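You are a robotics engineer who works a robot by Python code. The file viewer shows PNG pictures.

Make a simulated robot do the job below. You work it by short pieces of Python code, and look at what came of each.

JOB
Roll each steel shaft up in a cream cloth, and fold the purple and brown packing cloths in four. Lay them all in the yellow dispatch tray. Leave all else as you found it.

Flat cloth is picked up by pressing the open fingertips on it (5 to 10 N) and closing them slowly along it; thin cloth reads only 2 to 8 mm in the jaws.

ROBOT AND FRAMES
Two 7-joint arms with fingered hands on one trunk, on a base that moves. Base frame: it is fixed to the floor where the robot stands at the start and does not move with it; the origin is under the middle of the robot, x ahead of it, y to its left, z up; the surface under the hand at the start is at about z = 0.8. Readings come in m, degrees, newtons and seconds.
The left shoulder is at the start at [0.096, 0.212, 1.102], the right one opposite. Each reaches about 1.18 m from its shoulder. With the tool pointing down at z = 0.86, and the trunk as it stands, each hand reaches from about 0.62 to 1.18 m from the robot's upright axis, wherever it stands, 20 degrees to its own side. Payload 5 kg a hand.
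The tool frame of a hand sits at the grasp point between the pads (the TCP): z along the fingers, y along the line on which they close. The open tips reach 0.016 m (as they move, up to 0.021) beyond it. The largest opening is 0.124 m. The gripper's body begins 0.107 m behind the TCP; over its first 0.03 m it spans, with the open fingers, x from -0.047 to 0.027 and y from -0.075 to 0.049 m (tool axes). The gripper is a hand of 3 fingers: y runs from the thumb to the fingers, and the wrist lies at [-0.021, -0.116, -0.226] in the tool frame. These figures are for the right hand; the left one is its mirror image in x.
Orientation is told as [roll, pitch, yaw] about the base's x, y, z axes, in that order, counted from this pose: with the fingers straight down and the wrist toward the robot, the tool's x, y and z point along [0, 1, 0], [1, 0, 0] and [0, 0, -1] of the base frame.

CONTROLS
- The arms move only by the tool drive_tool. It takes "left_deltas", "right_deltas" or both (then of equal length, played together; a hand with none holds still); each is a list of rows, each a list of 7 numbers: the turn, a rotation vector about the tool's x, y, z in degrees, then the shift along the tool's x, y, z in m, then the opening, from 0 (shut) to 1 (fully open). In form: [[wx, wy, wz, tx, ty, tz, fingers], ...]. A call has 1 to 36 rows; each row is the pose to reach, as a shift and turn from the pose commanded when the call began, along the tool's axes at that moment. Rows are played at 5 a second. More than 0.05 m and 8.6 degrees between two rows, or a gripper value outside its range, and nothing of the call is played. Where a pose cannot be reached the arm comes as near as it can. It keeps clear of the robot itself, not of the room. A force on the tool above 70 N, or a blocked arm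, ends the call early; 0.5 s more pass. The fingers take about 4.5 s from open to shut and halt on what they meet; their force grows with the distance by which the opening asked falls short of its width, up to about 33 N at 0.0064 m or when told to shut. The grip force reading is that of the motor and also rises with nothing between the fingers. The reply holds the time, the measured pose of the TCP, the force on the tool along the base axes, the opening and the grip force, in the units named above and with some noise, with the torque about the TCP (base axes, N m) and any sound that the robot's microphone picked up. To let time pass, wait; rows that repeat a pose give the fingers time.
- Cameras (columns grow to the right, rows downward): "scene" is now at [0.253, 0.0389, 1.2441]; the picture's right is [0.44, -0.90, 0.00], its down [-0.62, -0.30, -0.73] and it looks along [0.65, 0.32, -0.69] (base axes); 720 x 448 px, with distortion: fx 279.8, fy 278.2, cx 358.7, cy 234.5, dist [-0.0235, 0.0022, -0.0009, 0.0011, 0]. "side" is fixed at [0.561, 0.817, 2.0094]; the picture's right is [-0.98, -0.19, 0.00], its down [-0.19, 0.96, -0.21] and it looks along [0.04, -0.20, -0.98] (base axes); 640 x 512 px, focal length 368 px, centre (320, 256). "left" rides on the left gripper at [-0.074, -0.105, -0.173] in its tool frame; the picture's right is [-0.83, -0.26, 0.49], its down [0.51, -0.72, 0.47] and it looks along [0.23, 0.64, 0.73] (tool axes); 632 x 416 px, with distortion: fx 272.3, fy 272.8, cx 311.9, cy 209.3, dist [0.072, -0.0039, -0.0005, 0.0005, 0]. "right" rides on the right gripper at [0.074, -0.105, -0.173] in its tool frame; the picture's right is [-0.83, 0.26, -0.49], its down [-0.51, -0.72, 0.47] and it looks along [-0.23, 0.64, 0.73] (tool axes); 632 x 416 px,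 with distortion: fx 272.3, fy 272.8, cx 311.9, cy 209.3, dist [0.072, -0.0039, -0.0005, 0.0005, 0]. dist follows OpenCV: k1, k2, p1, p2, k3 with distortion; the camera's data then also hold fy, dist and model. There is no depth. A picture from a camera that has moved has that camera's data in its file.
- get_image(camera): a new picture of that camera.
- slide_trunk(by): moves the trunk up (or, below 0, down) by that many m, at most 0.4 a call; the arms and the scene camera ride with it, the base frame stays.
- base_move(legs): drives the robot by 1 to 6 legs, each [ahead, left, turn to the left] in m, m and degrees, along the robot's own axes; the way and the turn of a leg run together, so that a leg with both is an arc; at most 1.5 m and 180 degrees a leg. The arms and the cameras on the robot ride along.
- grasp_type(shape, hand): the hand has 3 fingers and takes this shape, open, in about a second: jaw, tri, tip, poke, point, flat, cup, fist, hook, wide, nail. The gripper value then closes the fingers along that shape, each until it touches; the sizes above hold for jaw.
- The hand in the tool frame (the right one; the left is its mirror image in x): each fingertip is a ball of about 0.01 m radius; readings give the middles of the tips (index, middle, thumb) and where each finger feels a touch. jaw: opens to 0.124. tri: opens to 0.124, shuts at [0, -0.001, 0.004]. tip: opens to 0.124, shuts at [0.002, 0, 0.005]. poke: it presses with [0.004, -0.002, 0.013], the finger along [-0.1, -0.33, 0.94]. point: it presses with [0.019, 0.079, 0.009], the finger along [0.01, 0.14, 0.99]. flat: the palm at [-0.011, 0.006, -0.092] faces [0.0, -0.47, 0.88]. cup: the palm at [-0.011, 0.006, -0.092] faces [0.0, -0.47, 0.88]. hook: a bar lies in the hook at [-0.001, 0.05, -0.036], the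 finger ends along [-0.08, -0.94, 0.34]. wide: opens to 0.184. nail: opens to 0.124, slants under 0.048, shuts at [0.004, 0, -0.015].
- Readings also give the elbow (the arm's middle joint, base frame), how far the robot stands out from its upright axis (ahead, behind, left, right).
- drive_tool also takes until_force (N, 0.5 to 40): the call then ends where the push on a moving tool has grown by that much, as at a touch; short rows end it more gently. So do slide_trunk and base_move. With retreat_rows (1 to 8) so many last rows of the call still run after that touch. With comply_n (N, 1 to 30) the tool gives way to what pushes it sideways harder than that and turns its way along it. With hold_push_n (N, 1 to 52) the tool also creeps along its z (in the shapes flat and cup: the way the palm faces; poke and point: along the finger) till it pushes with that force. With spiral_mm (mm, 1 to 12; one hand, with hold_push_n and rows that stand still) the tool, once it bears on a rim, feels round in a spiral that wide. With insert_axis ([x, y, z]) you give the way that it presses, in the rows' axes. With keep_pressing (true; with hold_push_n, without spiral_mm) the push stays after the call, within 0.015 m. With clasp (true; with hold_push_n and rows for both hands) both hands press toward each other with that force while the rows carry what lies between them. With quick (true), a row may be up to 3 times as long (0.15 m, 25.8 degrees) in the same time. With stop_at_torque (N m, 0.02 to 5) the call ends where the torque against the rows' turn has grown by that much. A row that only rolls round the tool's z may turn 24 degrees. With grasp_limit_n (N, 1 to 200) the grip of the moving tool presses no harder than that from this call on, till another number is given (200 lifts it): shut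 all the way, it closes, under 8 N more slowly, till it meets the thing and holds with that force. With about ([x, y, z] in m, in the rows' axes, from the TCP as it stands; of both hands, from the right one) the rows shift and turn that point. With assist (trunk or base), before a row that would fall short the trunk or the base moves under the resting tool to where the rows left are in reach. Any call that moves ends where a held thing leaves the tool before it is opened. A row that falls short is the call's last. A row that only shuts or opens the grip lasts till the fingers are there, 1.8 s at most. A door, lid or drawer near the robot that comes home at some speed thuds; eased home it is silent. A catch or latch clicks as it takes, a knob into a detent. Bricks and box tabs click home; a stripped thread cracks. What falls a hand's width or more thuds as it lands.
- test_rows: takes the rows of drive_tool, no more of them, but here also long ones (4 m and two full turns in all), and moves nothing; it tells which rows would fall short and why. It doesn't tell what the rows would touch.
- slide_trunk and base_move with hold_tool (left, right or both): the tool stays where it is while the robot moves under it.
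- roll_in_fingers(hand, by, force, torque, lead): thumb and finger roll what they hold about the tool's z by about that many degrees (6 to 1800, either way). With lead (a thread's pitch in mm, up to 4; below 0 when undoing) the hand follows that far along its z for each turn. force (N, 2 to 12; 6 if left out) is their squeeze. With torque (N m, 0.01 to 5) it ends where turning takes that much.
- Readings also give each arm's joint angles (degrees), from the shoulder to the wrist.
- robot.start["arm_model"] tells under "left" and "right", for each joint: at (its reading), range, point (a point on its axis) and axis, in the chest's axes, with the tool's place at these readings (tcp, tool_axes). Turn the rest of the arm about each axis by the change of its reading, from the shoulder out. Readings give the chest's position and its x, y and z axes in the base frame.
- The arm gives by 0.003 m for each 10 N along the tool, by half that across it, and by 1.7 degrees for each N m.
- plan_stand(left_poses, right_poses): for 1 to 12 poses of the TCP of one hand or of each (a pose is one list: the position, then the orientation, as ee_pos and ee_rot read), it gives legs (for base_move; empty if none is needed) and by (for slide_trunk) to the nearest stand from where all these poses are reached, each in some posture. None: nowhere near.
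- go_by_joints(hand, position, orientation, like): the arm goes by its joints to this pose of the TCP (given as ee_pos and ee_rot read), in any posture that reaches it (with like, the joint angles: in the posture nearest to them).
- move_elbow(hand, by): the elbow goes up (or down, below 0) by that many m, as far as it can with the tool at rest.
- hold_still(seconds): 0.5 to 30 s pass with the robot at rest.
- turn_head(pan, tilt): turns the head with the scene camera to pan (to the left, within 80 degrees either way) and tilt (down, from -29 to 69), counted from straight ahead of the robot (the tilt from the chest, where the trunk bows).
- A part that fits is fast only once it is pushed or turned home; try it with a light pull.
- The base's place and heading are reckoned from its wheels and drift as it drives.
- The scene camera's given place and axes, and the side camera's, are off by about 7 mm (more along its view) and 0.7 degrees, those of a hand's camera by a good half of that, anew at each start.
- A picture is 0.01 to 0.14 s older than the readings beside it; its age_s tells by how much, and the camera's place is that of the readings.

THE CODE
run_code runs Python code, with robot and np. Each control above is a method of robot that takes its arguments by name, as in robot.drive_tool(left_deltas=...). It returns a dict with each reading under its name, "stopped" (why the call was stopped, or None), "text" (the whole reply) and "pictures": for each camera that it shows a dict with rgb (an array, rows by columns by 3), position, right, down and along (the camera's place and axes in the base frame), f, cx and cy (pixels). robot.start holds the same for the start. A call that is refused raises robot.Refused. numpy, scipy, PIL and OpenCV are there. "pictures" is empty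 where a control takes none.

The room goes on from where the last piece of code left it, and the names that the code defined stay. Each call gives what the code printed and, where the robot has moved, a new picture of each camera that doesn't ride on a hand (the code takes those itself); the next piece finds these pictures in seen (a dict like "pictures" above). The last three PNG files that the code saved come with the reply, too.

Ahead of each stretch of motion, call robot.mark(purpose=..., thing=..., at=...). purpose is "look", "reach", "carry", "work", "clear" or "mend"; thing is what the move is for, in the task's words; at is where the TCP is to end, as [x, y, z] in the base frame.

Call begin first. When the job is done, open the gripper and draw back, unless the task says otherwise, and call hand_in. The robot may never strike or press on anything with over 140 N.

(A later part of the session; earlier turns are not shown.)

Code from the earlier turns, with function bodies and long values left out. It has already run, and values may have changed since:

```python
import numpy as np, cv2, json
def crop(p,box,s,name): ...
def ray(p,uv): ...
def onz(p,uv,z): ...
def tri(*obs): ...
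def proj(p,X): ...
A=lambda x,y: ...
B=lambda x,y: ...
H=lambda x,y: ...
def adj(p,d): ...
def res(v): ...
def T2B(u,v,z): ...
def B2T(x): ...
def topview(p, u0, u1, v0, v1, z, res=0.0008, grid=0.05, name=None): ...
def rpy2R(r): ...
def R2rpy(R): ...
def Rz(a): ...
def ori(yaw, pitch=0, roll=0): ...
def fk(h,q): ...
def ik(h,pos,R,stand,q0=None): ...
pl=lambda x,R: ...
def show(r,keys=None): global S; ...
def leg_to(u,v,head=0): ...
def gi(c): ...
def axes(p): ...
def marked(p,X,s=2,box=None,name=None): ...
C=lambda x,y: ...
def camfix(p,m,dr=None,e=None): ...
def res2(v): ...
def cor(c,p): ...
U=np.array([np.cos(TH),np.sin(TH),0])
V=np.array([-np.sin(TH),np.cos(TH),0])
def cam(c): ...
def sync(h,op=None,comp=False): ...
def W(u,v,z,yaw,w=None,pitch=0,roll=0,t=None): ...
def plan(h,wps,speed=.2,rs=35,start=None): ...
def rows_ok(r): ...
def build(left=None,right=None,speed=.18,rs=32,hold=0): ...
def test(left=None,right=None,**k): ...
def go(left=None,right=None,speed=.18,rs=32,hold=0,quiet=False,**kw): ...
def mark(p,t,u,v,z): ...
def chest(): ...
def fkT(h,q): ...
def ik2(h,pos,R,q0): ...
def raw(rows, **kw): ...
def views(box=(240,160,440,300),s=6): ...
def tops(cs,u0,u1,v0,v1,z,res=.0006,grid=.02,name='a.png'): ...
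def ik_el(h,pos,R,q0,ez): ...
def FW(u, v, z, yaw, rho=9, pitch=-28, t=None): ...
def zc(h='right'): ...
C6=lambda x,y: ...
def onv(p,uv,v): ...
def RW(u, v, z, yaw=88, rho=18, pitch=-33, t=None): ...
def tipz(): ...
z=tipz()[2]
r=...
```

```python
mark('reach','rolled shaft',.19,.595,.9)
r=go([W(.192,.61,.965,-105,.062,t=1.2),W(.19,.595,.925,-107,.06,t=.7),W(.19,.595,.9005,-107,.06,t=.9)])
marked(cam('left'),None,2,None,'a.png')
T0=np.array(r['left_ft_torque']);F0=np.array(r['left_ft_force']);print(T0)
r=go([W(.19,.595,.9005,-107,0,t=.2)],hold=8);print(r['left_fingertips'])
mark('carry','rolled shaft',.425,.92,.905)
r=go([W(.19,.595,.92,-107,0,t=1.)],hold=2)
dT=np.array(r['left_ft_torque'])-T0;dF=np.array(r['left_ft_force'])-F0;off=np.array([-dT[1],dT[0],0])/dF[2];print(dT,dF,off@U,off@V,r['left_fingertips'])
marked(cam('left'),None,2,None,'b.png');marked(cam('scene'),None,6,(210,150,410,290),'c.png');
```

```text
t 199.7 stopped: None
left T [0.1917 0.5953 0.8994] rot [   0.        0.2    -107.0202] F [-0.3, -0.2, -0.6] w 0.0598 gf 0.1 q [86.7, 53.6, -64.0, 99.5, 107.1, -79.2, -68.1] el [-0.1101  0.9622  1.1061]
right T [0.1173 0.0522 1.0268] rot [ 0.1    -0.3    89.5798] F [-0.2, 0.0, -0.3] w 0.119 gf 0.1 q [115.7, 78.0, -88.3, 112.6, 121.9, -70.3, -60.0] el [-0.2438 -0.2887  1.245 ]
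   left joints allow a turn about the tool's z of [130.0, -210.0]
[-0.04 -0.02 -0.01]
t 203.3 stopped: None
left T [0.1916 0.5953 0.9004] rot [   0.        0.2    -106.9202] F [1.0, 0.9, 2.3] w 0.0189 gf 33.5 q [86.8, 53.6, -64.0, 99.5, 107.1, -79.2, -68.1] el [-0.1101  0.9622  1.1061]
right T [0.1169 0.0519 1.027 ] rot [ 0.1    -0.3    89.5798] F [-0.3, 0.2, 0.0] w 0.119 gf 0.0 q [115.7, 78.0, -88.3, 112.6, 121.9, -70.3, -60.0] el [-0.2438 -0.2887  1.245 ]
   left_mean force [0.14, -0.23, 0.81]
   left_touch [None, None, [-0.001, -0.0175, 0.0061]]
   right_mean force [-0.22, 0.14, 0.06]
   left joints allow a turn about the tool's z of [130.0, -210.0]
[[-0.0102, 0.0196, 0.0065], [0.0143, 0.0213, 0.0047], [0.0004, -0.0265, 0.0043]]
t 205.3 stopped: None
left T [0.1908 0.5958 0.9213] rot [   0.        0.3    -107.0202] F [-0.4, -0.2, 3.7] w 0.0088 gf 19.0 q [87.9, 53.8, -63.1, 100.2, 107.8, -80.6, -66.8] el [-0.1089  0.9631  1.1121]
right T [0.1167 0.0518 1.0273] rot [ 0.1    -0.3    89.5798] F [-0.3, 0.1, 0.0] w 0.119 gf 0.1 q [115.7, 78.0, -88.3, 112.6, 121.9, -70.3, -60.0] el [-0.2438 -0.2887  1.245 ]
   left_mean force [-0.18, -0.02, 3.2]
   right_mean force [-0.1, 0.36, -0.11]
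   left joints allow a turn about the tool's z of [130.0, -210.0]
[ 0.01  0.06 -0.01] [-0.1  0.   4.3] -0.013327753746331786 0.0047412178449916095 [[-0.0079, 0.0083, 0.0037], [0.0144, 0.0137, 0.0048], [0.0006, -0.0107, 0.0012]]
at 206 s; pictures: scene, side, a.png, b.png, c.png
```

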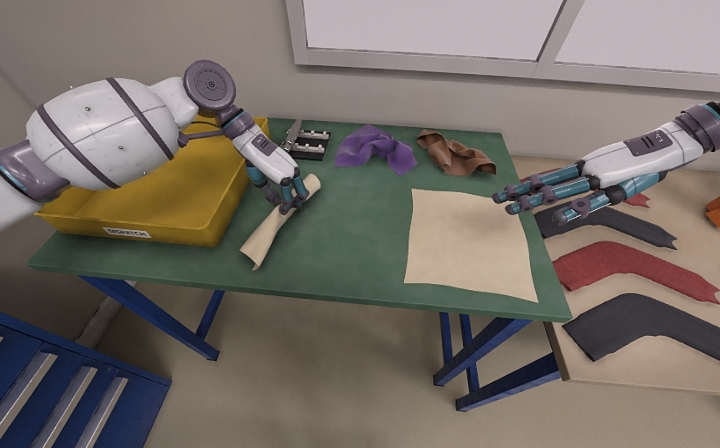

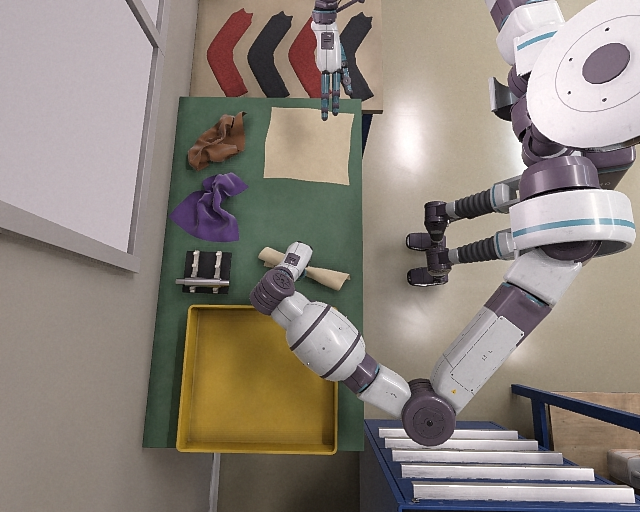

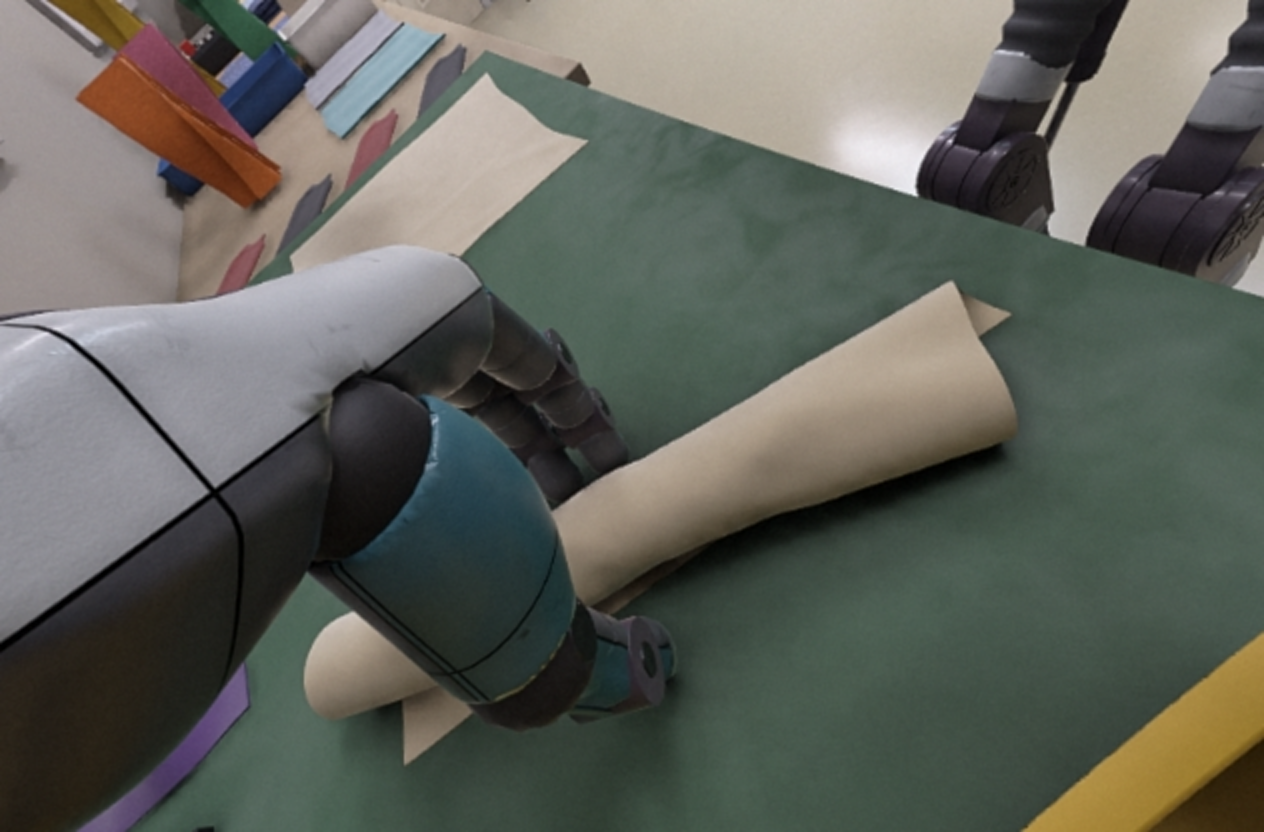

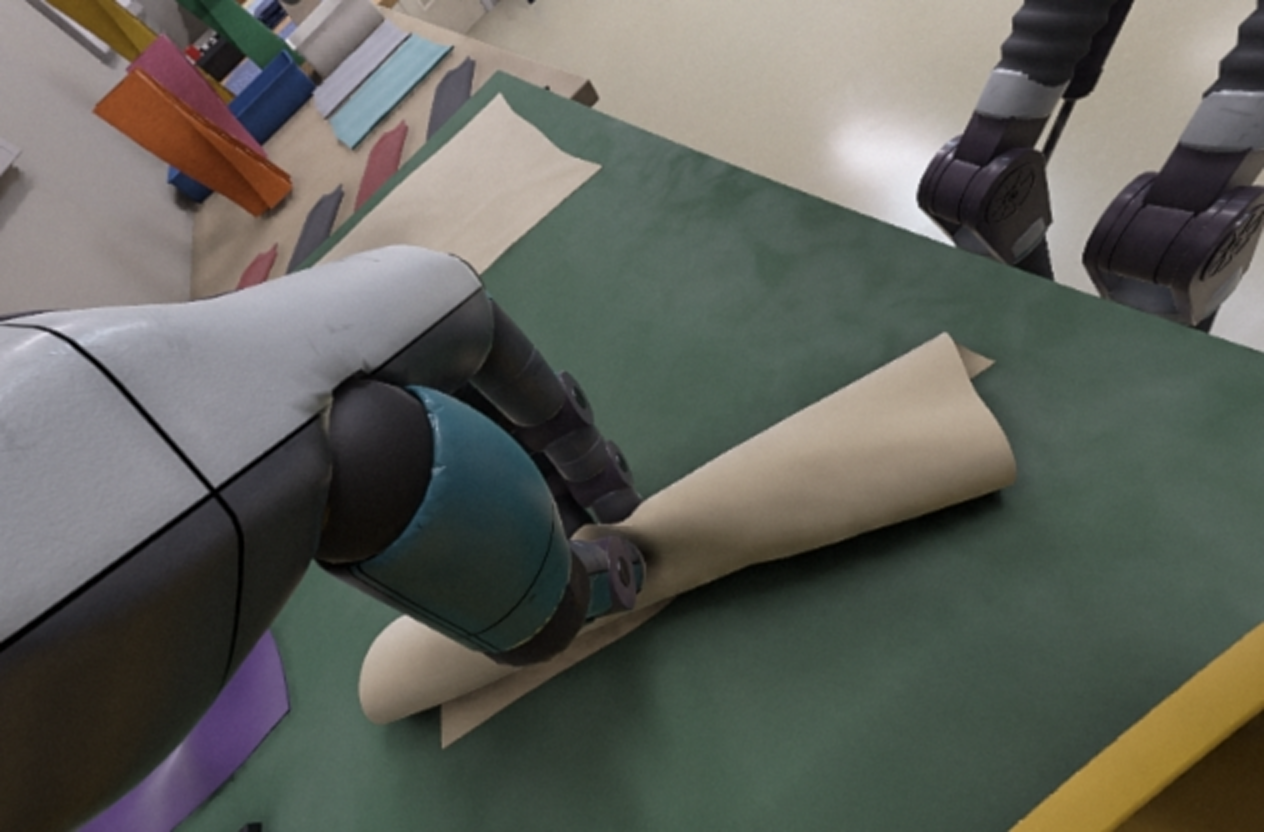

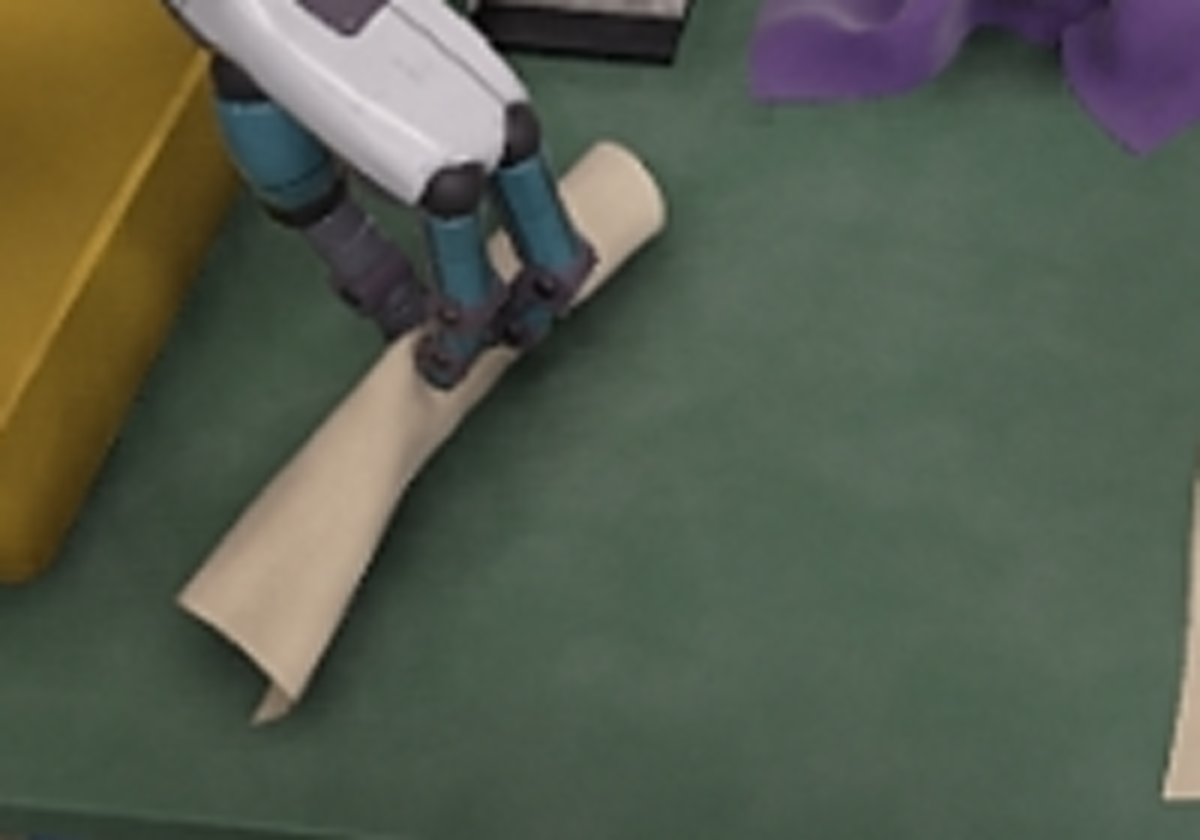

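```python
mark('mend','rolled shaft',.19,.597,.897)
r=go([W(.19,.596,.925,-107,.056,t=.4),W(.19,.597,.928,-107,.056,t=1.6)],hold=1)
marked(cam('left'),None,2,None,'a.png')
tops(['scene','left','side'],.01,.35,.50,.72,.895,.0005,name='b.png')
```

```text
t 208.4 stopped: None
left T [0.191  0.5974 0.9272] rot [   0.        0.3    -107.0202] F [-0.2, -0.3, -0.7] w 0.0538 gf 0.1 q [88.2, 54.0, -62.8, 100.3, 108.1, -81.1, -66.7] el [-0.1085  0.9639  1.115 ]
right T [0.1171 0.0519 1.0273] rot [ 0.1    -0.3    89.5798] F [-0.4, 0.3, 0.0] w 0.119 gf 0.0 q [115.7, 78.0, -88.3, 112.6, 121.9, -70.3, -60.0] el [-0.2438 -0.2887  1.245 ]
   left_mean force [-0.11, -0.44, -0.88]
   right_mean force [-0.05, 0.38, -0.15]
   left joints allow a turn about the tool's z of [130.0, -210.0]
at 208 s; pictures: scene, side, a.png, b.png
```

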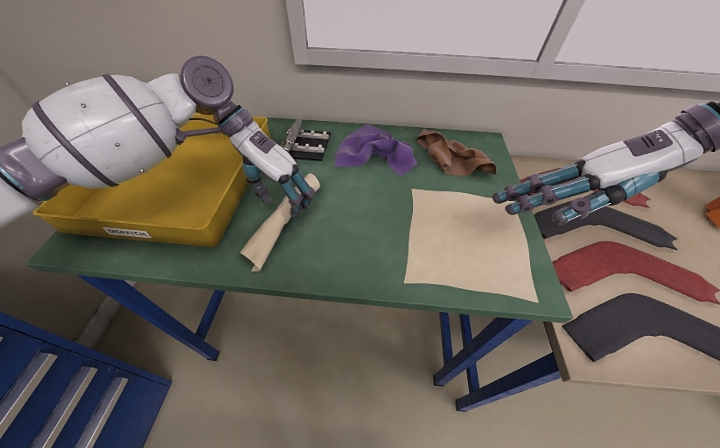

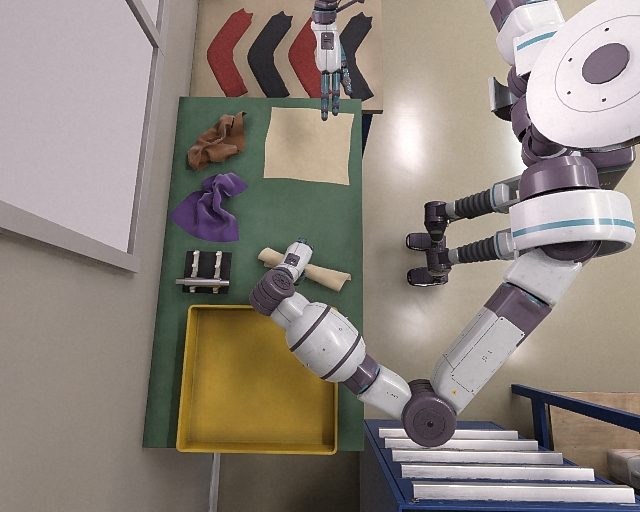

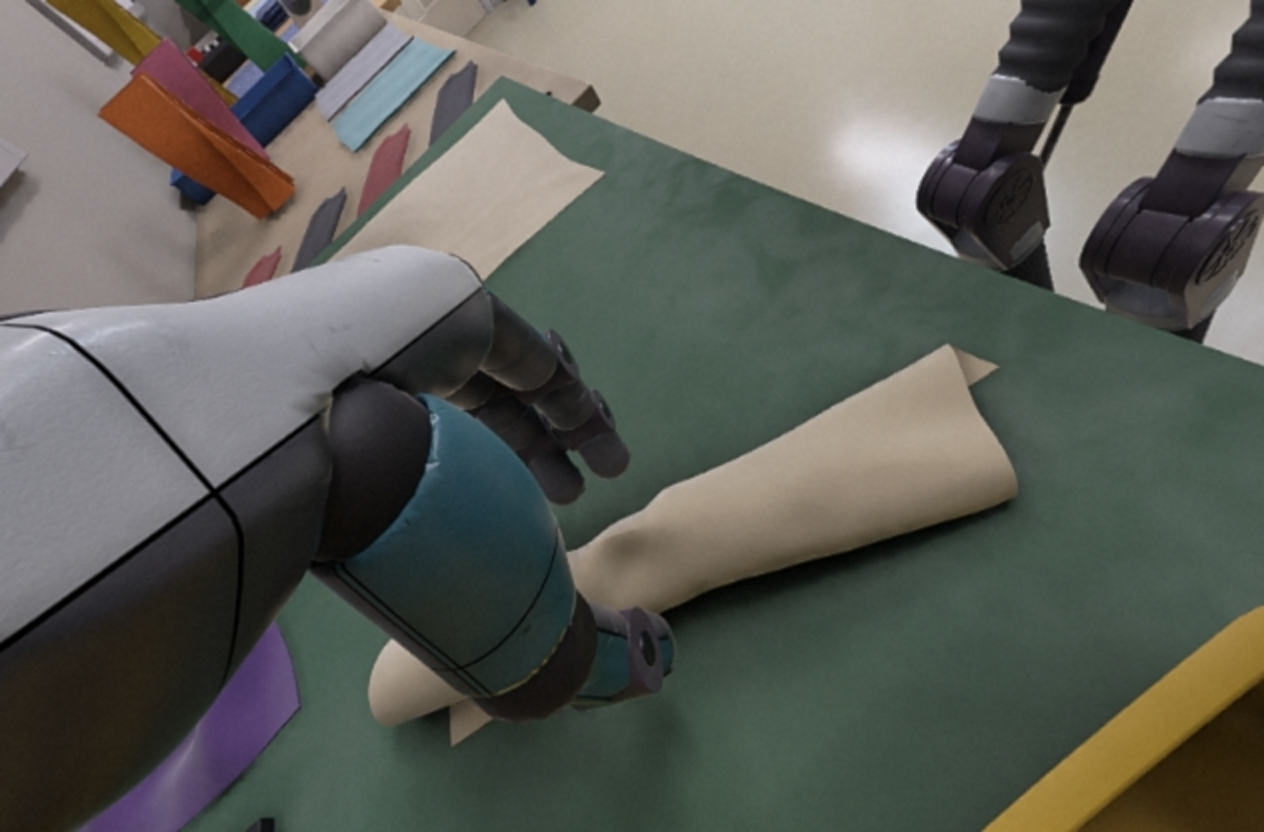

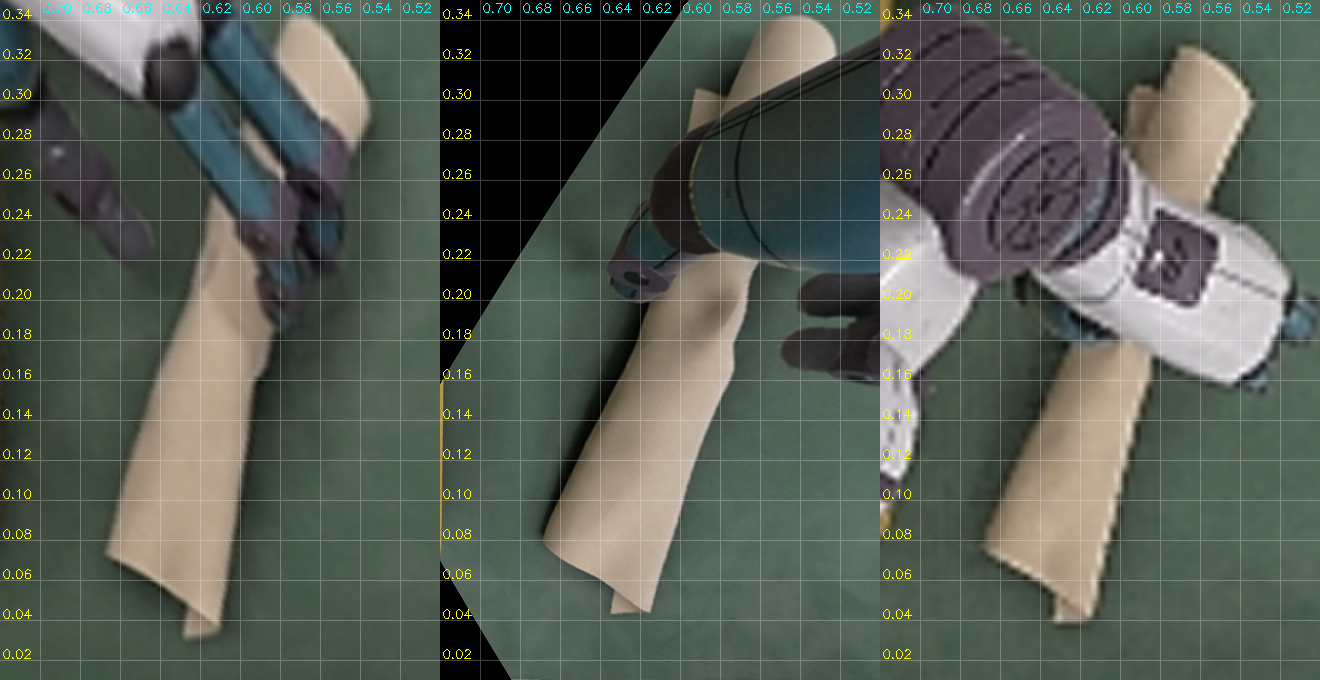

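```python
r=go([W(.191,.598,.903,-108,.058,t=.8)],quiet=True)
r=go([W(.191,.598,.888,-108,.058,t=1.4)],until_force=3)
print(r['left_fingertips'])
r=raw({'left':[(0,0,0,.058)]*2+[(0,0,0,0)]*9},hold_push_n=3);print(r['left_fingertips'])
marked(cam('left'),None,2,None,'a.png');
```

```text
t 211.3 stopped: stopped in row 5 (left hand): the force on the tool changed by as much as was asked; the commanded pose now lies on the row's line, as far along as the tool got
left T [0.1918 0.5983 0.8962] rot [   0.        0.2    -108.0202] F [0.0, -0.2, -0.4] w 0.0578 gf 0.0 q [86.6, 53.5, -64.3, 98.9, 107.4, -79.6, -69.6] el [-0.11    0.9612  1.1061]
right T [0.1171 0.0518 1.0272] rot [ 0.1    -0.3    89.5798] F [-0.3, 0.4, 0.0] w 0.119 gf 0.0 q [115.6, 78.0, -88.3, 112.6, 121.8, -70.2, -60.1] el [-0.2438 -0.2886  1.246 ]
   left_touch [None, [0.0117, 0.0367, 0.0152], None]
   left joints allow a turn about the tool's z of [120.0, -210.0]
   stopped in row 5 (left hand) the force on the tool changed by as much as was asked; the commanded pose now lies on the row's line, as far along as the tool got
[[-0.0087, 0.0386, 0.0053], [0.0156, 0.0393, 0.0051], [0.0009, -0.0401, 0.0041]]
t 215.8 stopped: None
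left T [0.1916 0.5977 0.8974] rot [  -0.1       0.     -108.0202] F [-1.6, -0.7, 3.3] w 0.0205 gf 33.2 q [86.5, 53.4, -64.0, 98.8, 107.5, -79.8, -69.7] el [-0.1101  0.9612  1.105 ]
right T [0.1167 0.0517 1.0274] rot [ 0.1    -0.3    89.5798] F [-0.2, 0.3, 0.2] w 0.119 gf 0.0 q [115.6, 78.0, -88.3, 112.6, 121.8, -70.2, -60.1] el [-0.2438 -0.2886  1.246 ]
   left_mean force [-0.53, -1.22, 3.34]
   left_touch [[-0.0102, 0.0199, 0.0153], [0.0162, 0.0113, 0.004], [-0.0003, -0.0153, 0.0034]]
   right_mean force [-0.17, 0.38, -0.01]
   left joints allow a turn about the tool's z of [120.0, -210.0]
[[-0.0059, 0.0202, 0.0062], [0.0163, 0.021, 0.0052], [-0.0002, -0.0255, 0.0034]]
at 216 s; pictures: scene, side, a.png
```

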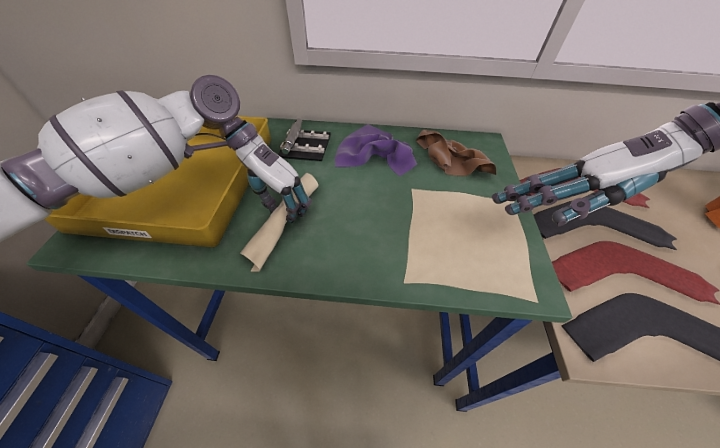

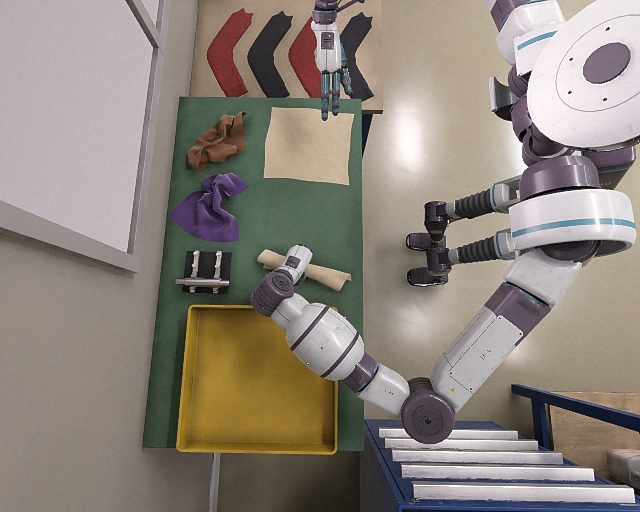

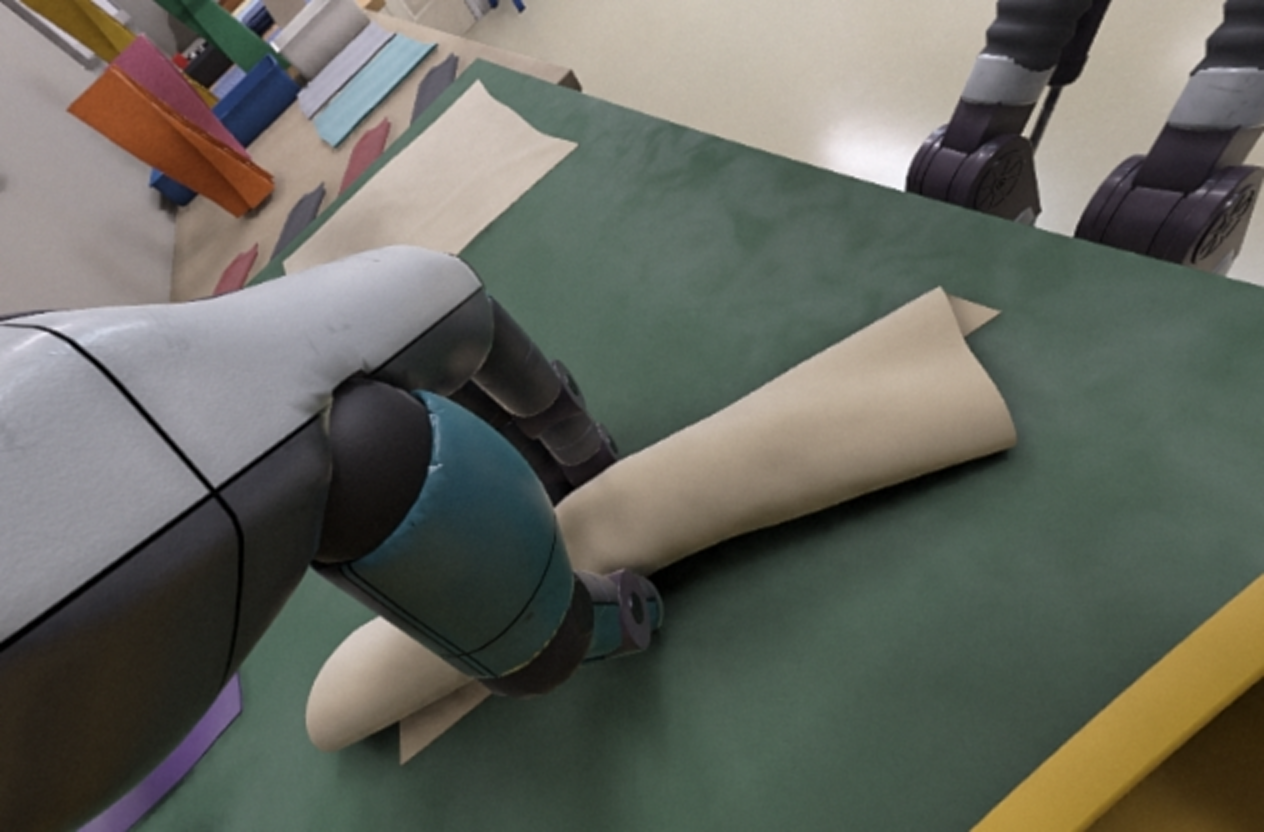

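```python
mark('carry','rolled shaft',.425,.92,.905)
r=go([W(.1916,.5977,.918,-108,0,t=1.4)],hold=3)
dT=np.array(r['left_ft_torque'])-T0;dF=np.array(r['left_mean force'])-F0;off=np.array([-dT[1],dT[0],0])/dF[2];print(dT,dF,off@U,off@V,r['left_fingertips'])
marked(cam('left'),None,2,None,'b.png');marked(cam('scene'),None,6,(210,150,410,290),'c.png');
```

```text
t 218.2 stopped: None
left T [0.1926 0.5978 0.9177] rot [   0.        0.2    -108.0202] F [-0.4, -0.3, -6.9] w 0.0171 gf 32.9 q [87.6, 53.6, -63.1, 99.5, 108.0, -81.1, -68.2] el [-0.1082  0.962   1.112 ]
right T [0.1175 0.0518 1.0269] rot [ 0.1    -0.3    89.5798] F [0.1, 0.1, 0.0] w 0.119 gf 0.1 q [115.6, 78.0, -88.3, 112.6, 121.8, -70.2, -60.1] el [-0.2438 -0.2886  1.246 ]
   left_mean force [-0.33, -0.54, -7.04]
   left_touch [[-0.0152, 0.0067, 0.0025], [0.0159, 0.0132, 0.007], [0.0017, -0.0179, 0.003]]
   right_mean force [-0.04, 0.25, 0.09]
   left joints allow a turn about the tool's z of [120.0, -210.0]
[-0.07  0.05 -0.02] [-0.03 -0.34 -6.44] 0.009553109669233749 0.009336211966023099 [[-0.017, 0.0153, 0.0056], [0.014, 0.0215, 0.0055], [0.0041, -0.0265, 0.0041]]
at 219 s; pictures: scene, side, b.png, c.png
```

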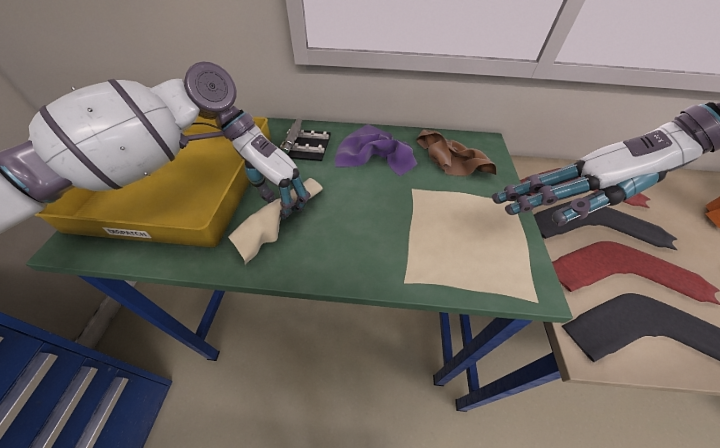

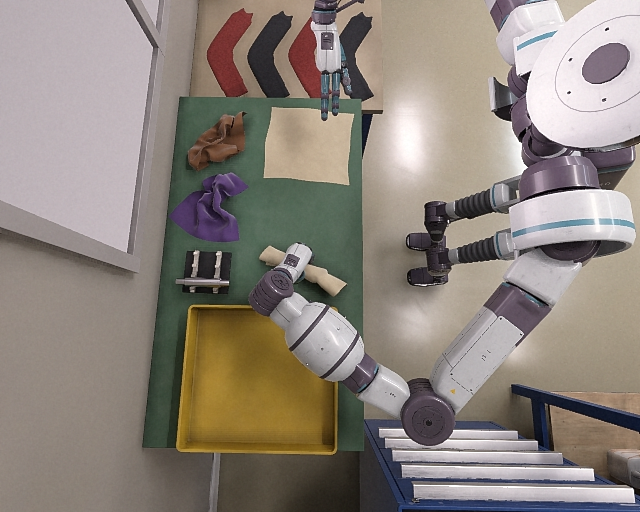

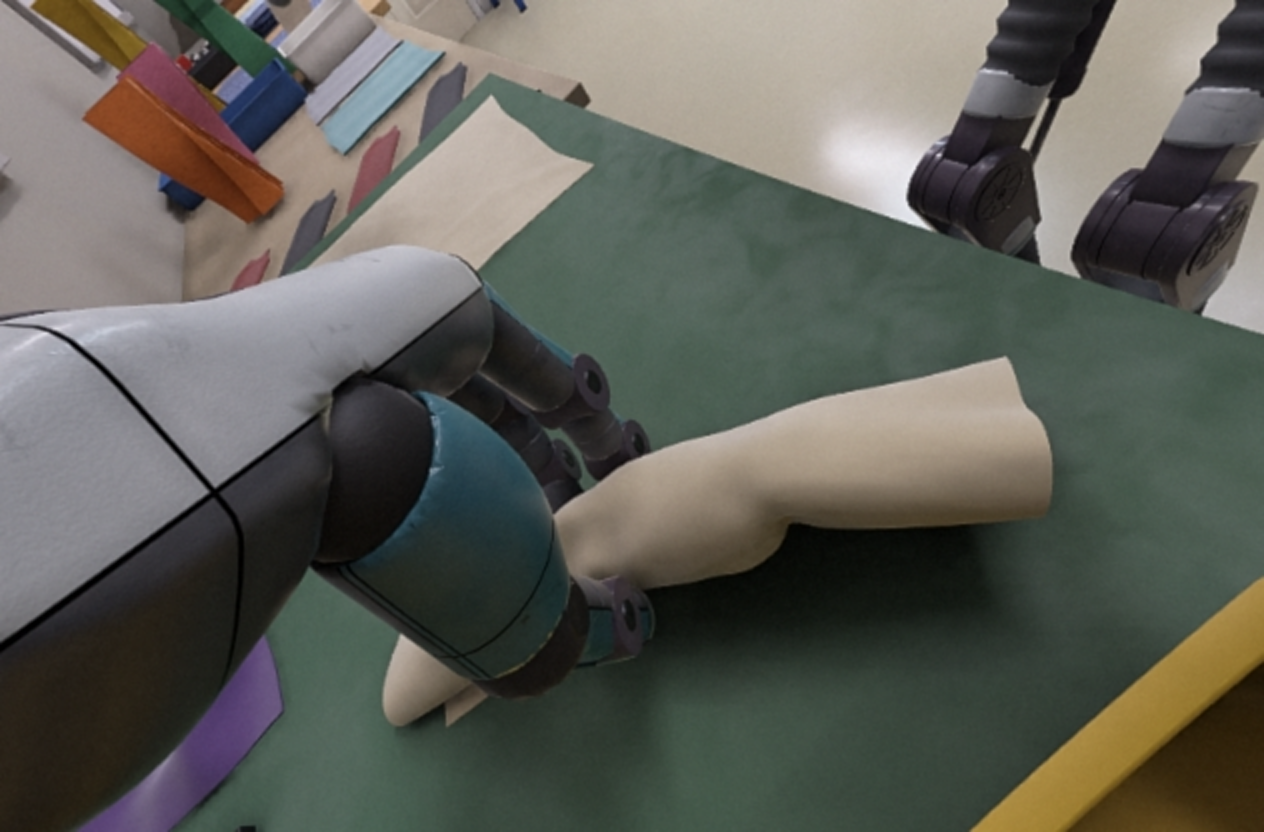

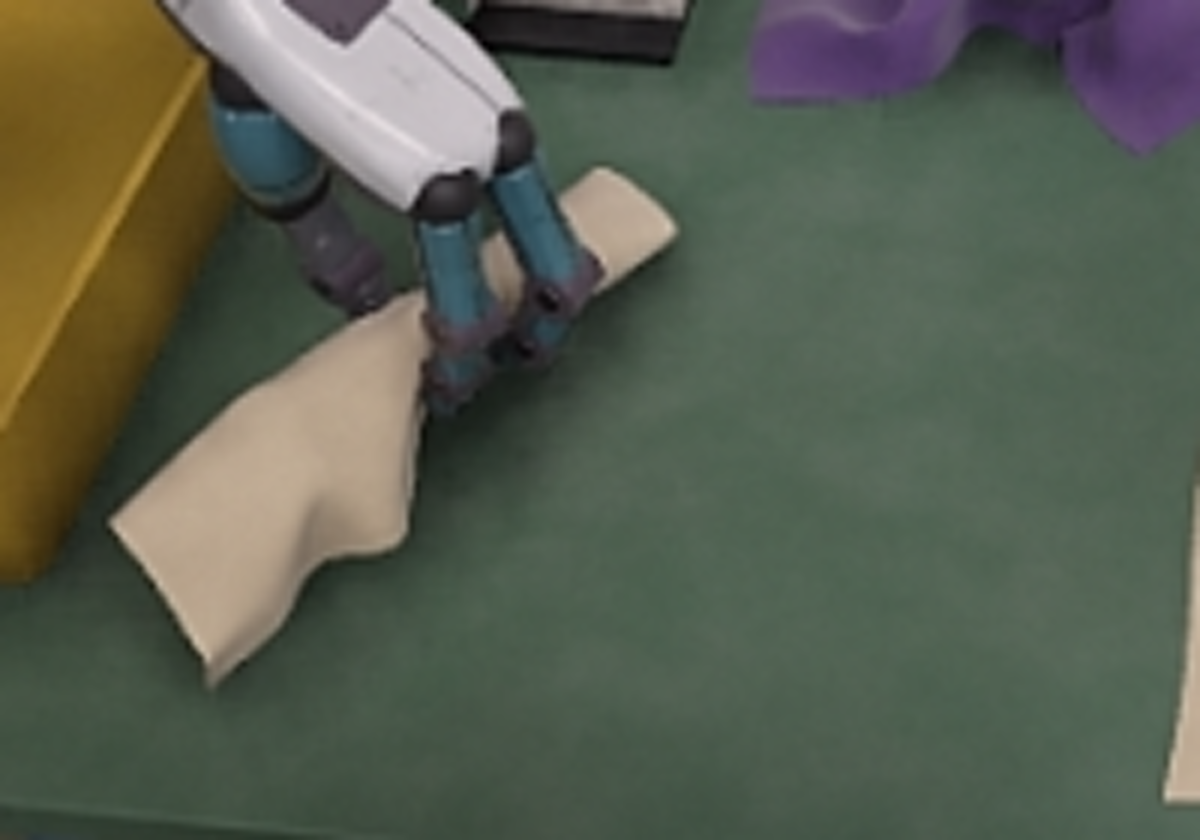

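```python
pL=cam('left');pS=cam('scene');pD=cam('side');pR=cam('right')
marked(pL,None,2,None,'a.png');marked(pS,None,8,(215,160,345,280),'b.png');marked(pR,None,4,(160,60,480,300),'c.png')
C7=lambda x,y:(210+(x+.5)/6-.5,150+(y+.5)/6-.5)
for n,a,b in [('n1',(1005,357),(208,685)),('n2',(1050,515),(110,522)),('f',(395,724),(600,168))]:
    x,e=tri((pL,H(*a)),(pS,C7(*b)));print(n,B2T(x),e)
```

```text
n1 [0.0464 0.6438 0.8979] [0.0023046250719549175, 0.0023046250719548694]
n2 [0.0935 0.6889 0.9216] [0.0016342810179932983, 0.001634281017993321]
f [0.3241 0.5679 0.8953] [0.000571151591080019, 0.000571151591079904]
at 223 s; pictures: a.png, b.png, c.png
```

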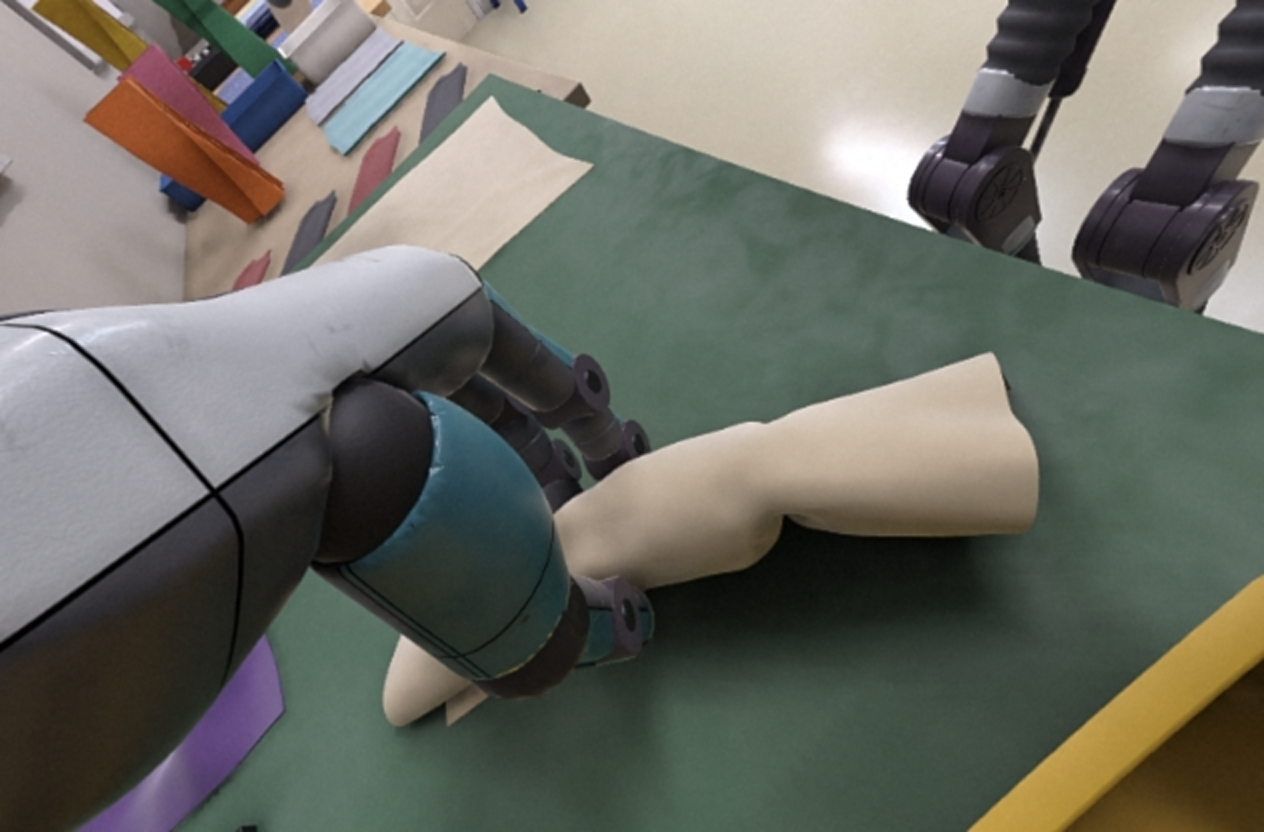

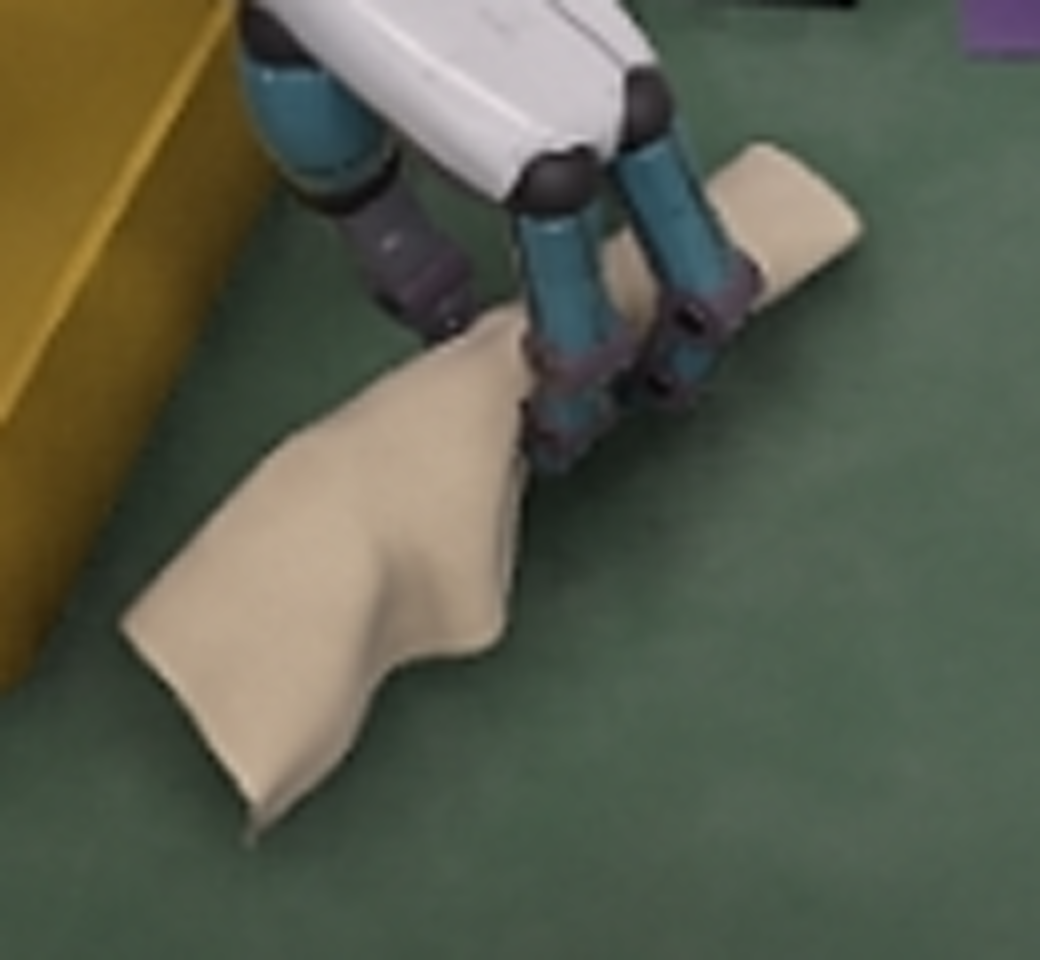

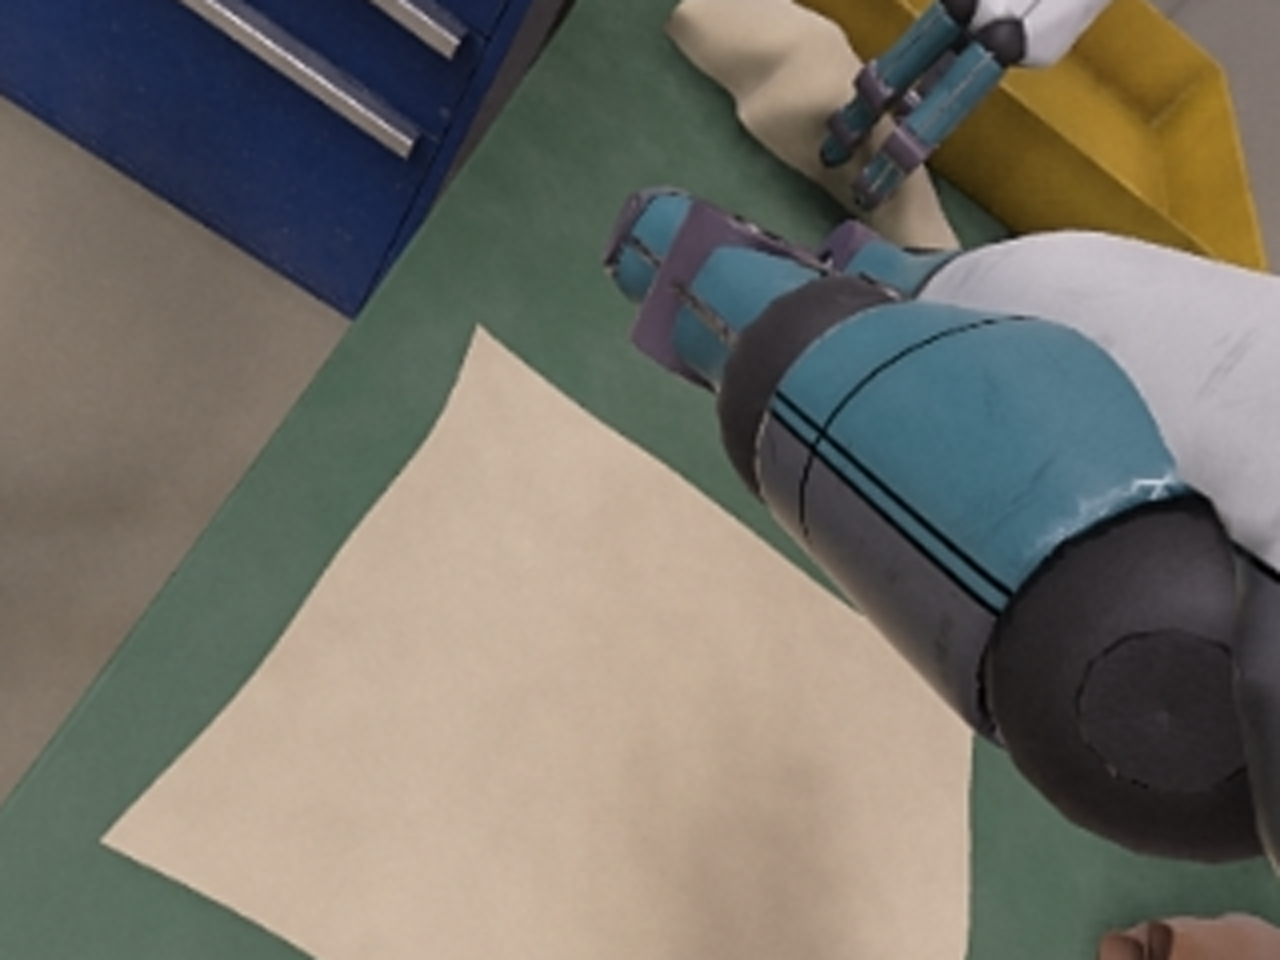

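```python
mark('mend','rolled shaft',.207,.593,.897)
r=go([W(.1916,.596,.8995,-108,0,t=1.2)]);print(r['left_fingertips'])
r=go([W(.1916,.597,.9,-108,.052,t=.2),W(.1916,.598,.902,-108,.056,t=1.2)],hold=3)
marked(cam('left'),None,2,None,'a.png');marked(cam('scene'),None,8,(215,160,345,280),'b.png');tops(['scene','left','side'],.01,.35,.50,.72,.895,.0005,name='c.png')
```

```text
t 224.5 stopped: None
left T [0.1925 0.5966 0.8997] rot [   0.2       0.1    -108.0202] F [-0.8, -0.4, -3.7] w 0.0173 gf 33.0 q [86.2, 53.3, -63.3, 99.1, 107.1, -80.0, -69.3] el [-0.1102  0.9602  1.1042]
right T [0.1173 0.052  1.0269] rot [ 0.1    -0.3    89.5798] F [-0.2, 0.1, -0.1] w 0.119 gf 0.0 q [115.6, 78.0, -88.3, 112.6, 121.8, -70.2, -60.1] el [-0.2438 -0.2886  1.246 ]
   left_touch [[-0.0149, 0.0077, 0.0041], None, [0.0028, -0.0178, 0.0019]]
   left joints allow a turn about the tool's z of [120.0, -210.0]
[[-0.0168, 0.0157, 0.005], [0.014, 0.0215, 0.0055], [0.0041, -0.0265, 0.0041]]
t 227.2 stopped: None
left T [0.1922 0.5979 0.9013] rot [   0.        0.2    -108.0202] F [0.0, -0.3, -1.1] w 0.0562 gf 0.0 q [86.3, 53.4, -63.2, 99.0, 107.1, -80.4, -69.2] el [-0.1101  0.9614  1.1039]
right T [0.1171 0.0518 1.027 ] rot [ 0.1    -0.3    89.5798] F [-0.2, 0.0, 0.1] w 0.119 gf 0.1 q [115.6, 78.0, -88.3, 112.6, 121.8, -70.2, -60.1] el [-0.2438 -0.2886  1.246 ]
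   left_mean force [0.0, -0.27, -1.03]
   right_mean force [-0.16, 0.27, 0.15]
   left joints allow a turn about the tool's z of [120.0, -210.0]
at 227 s; pictures: scene, side, a.png, b.png, c.png
```

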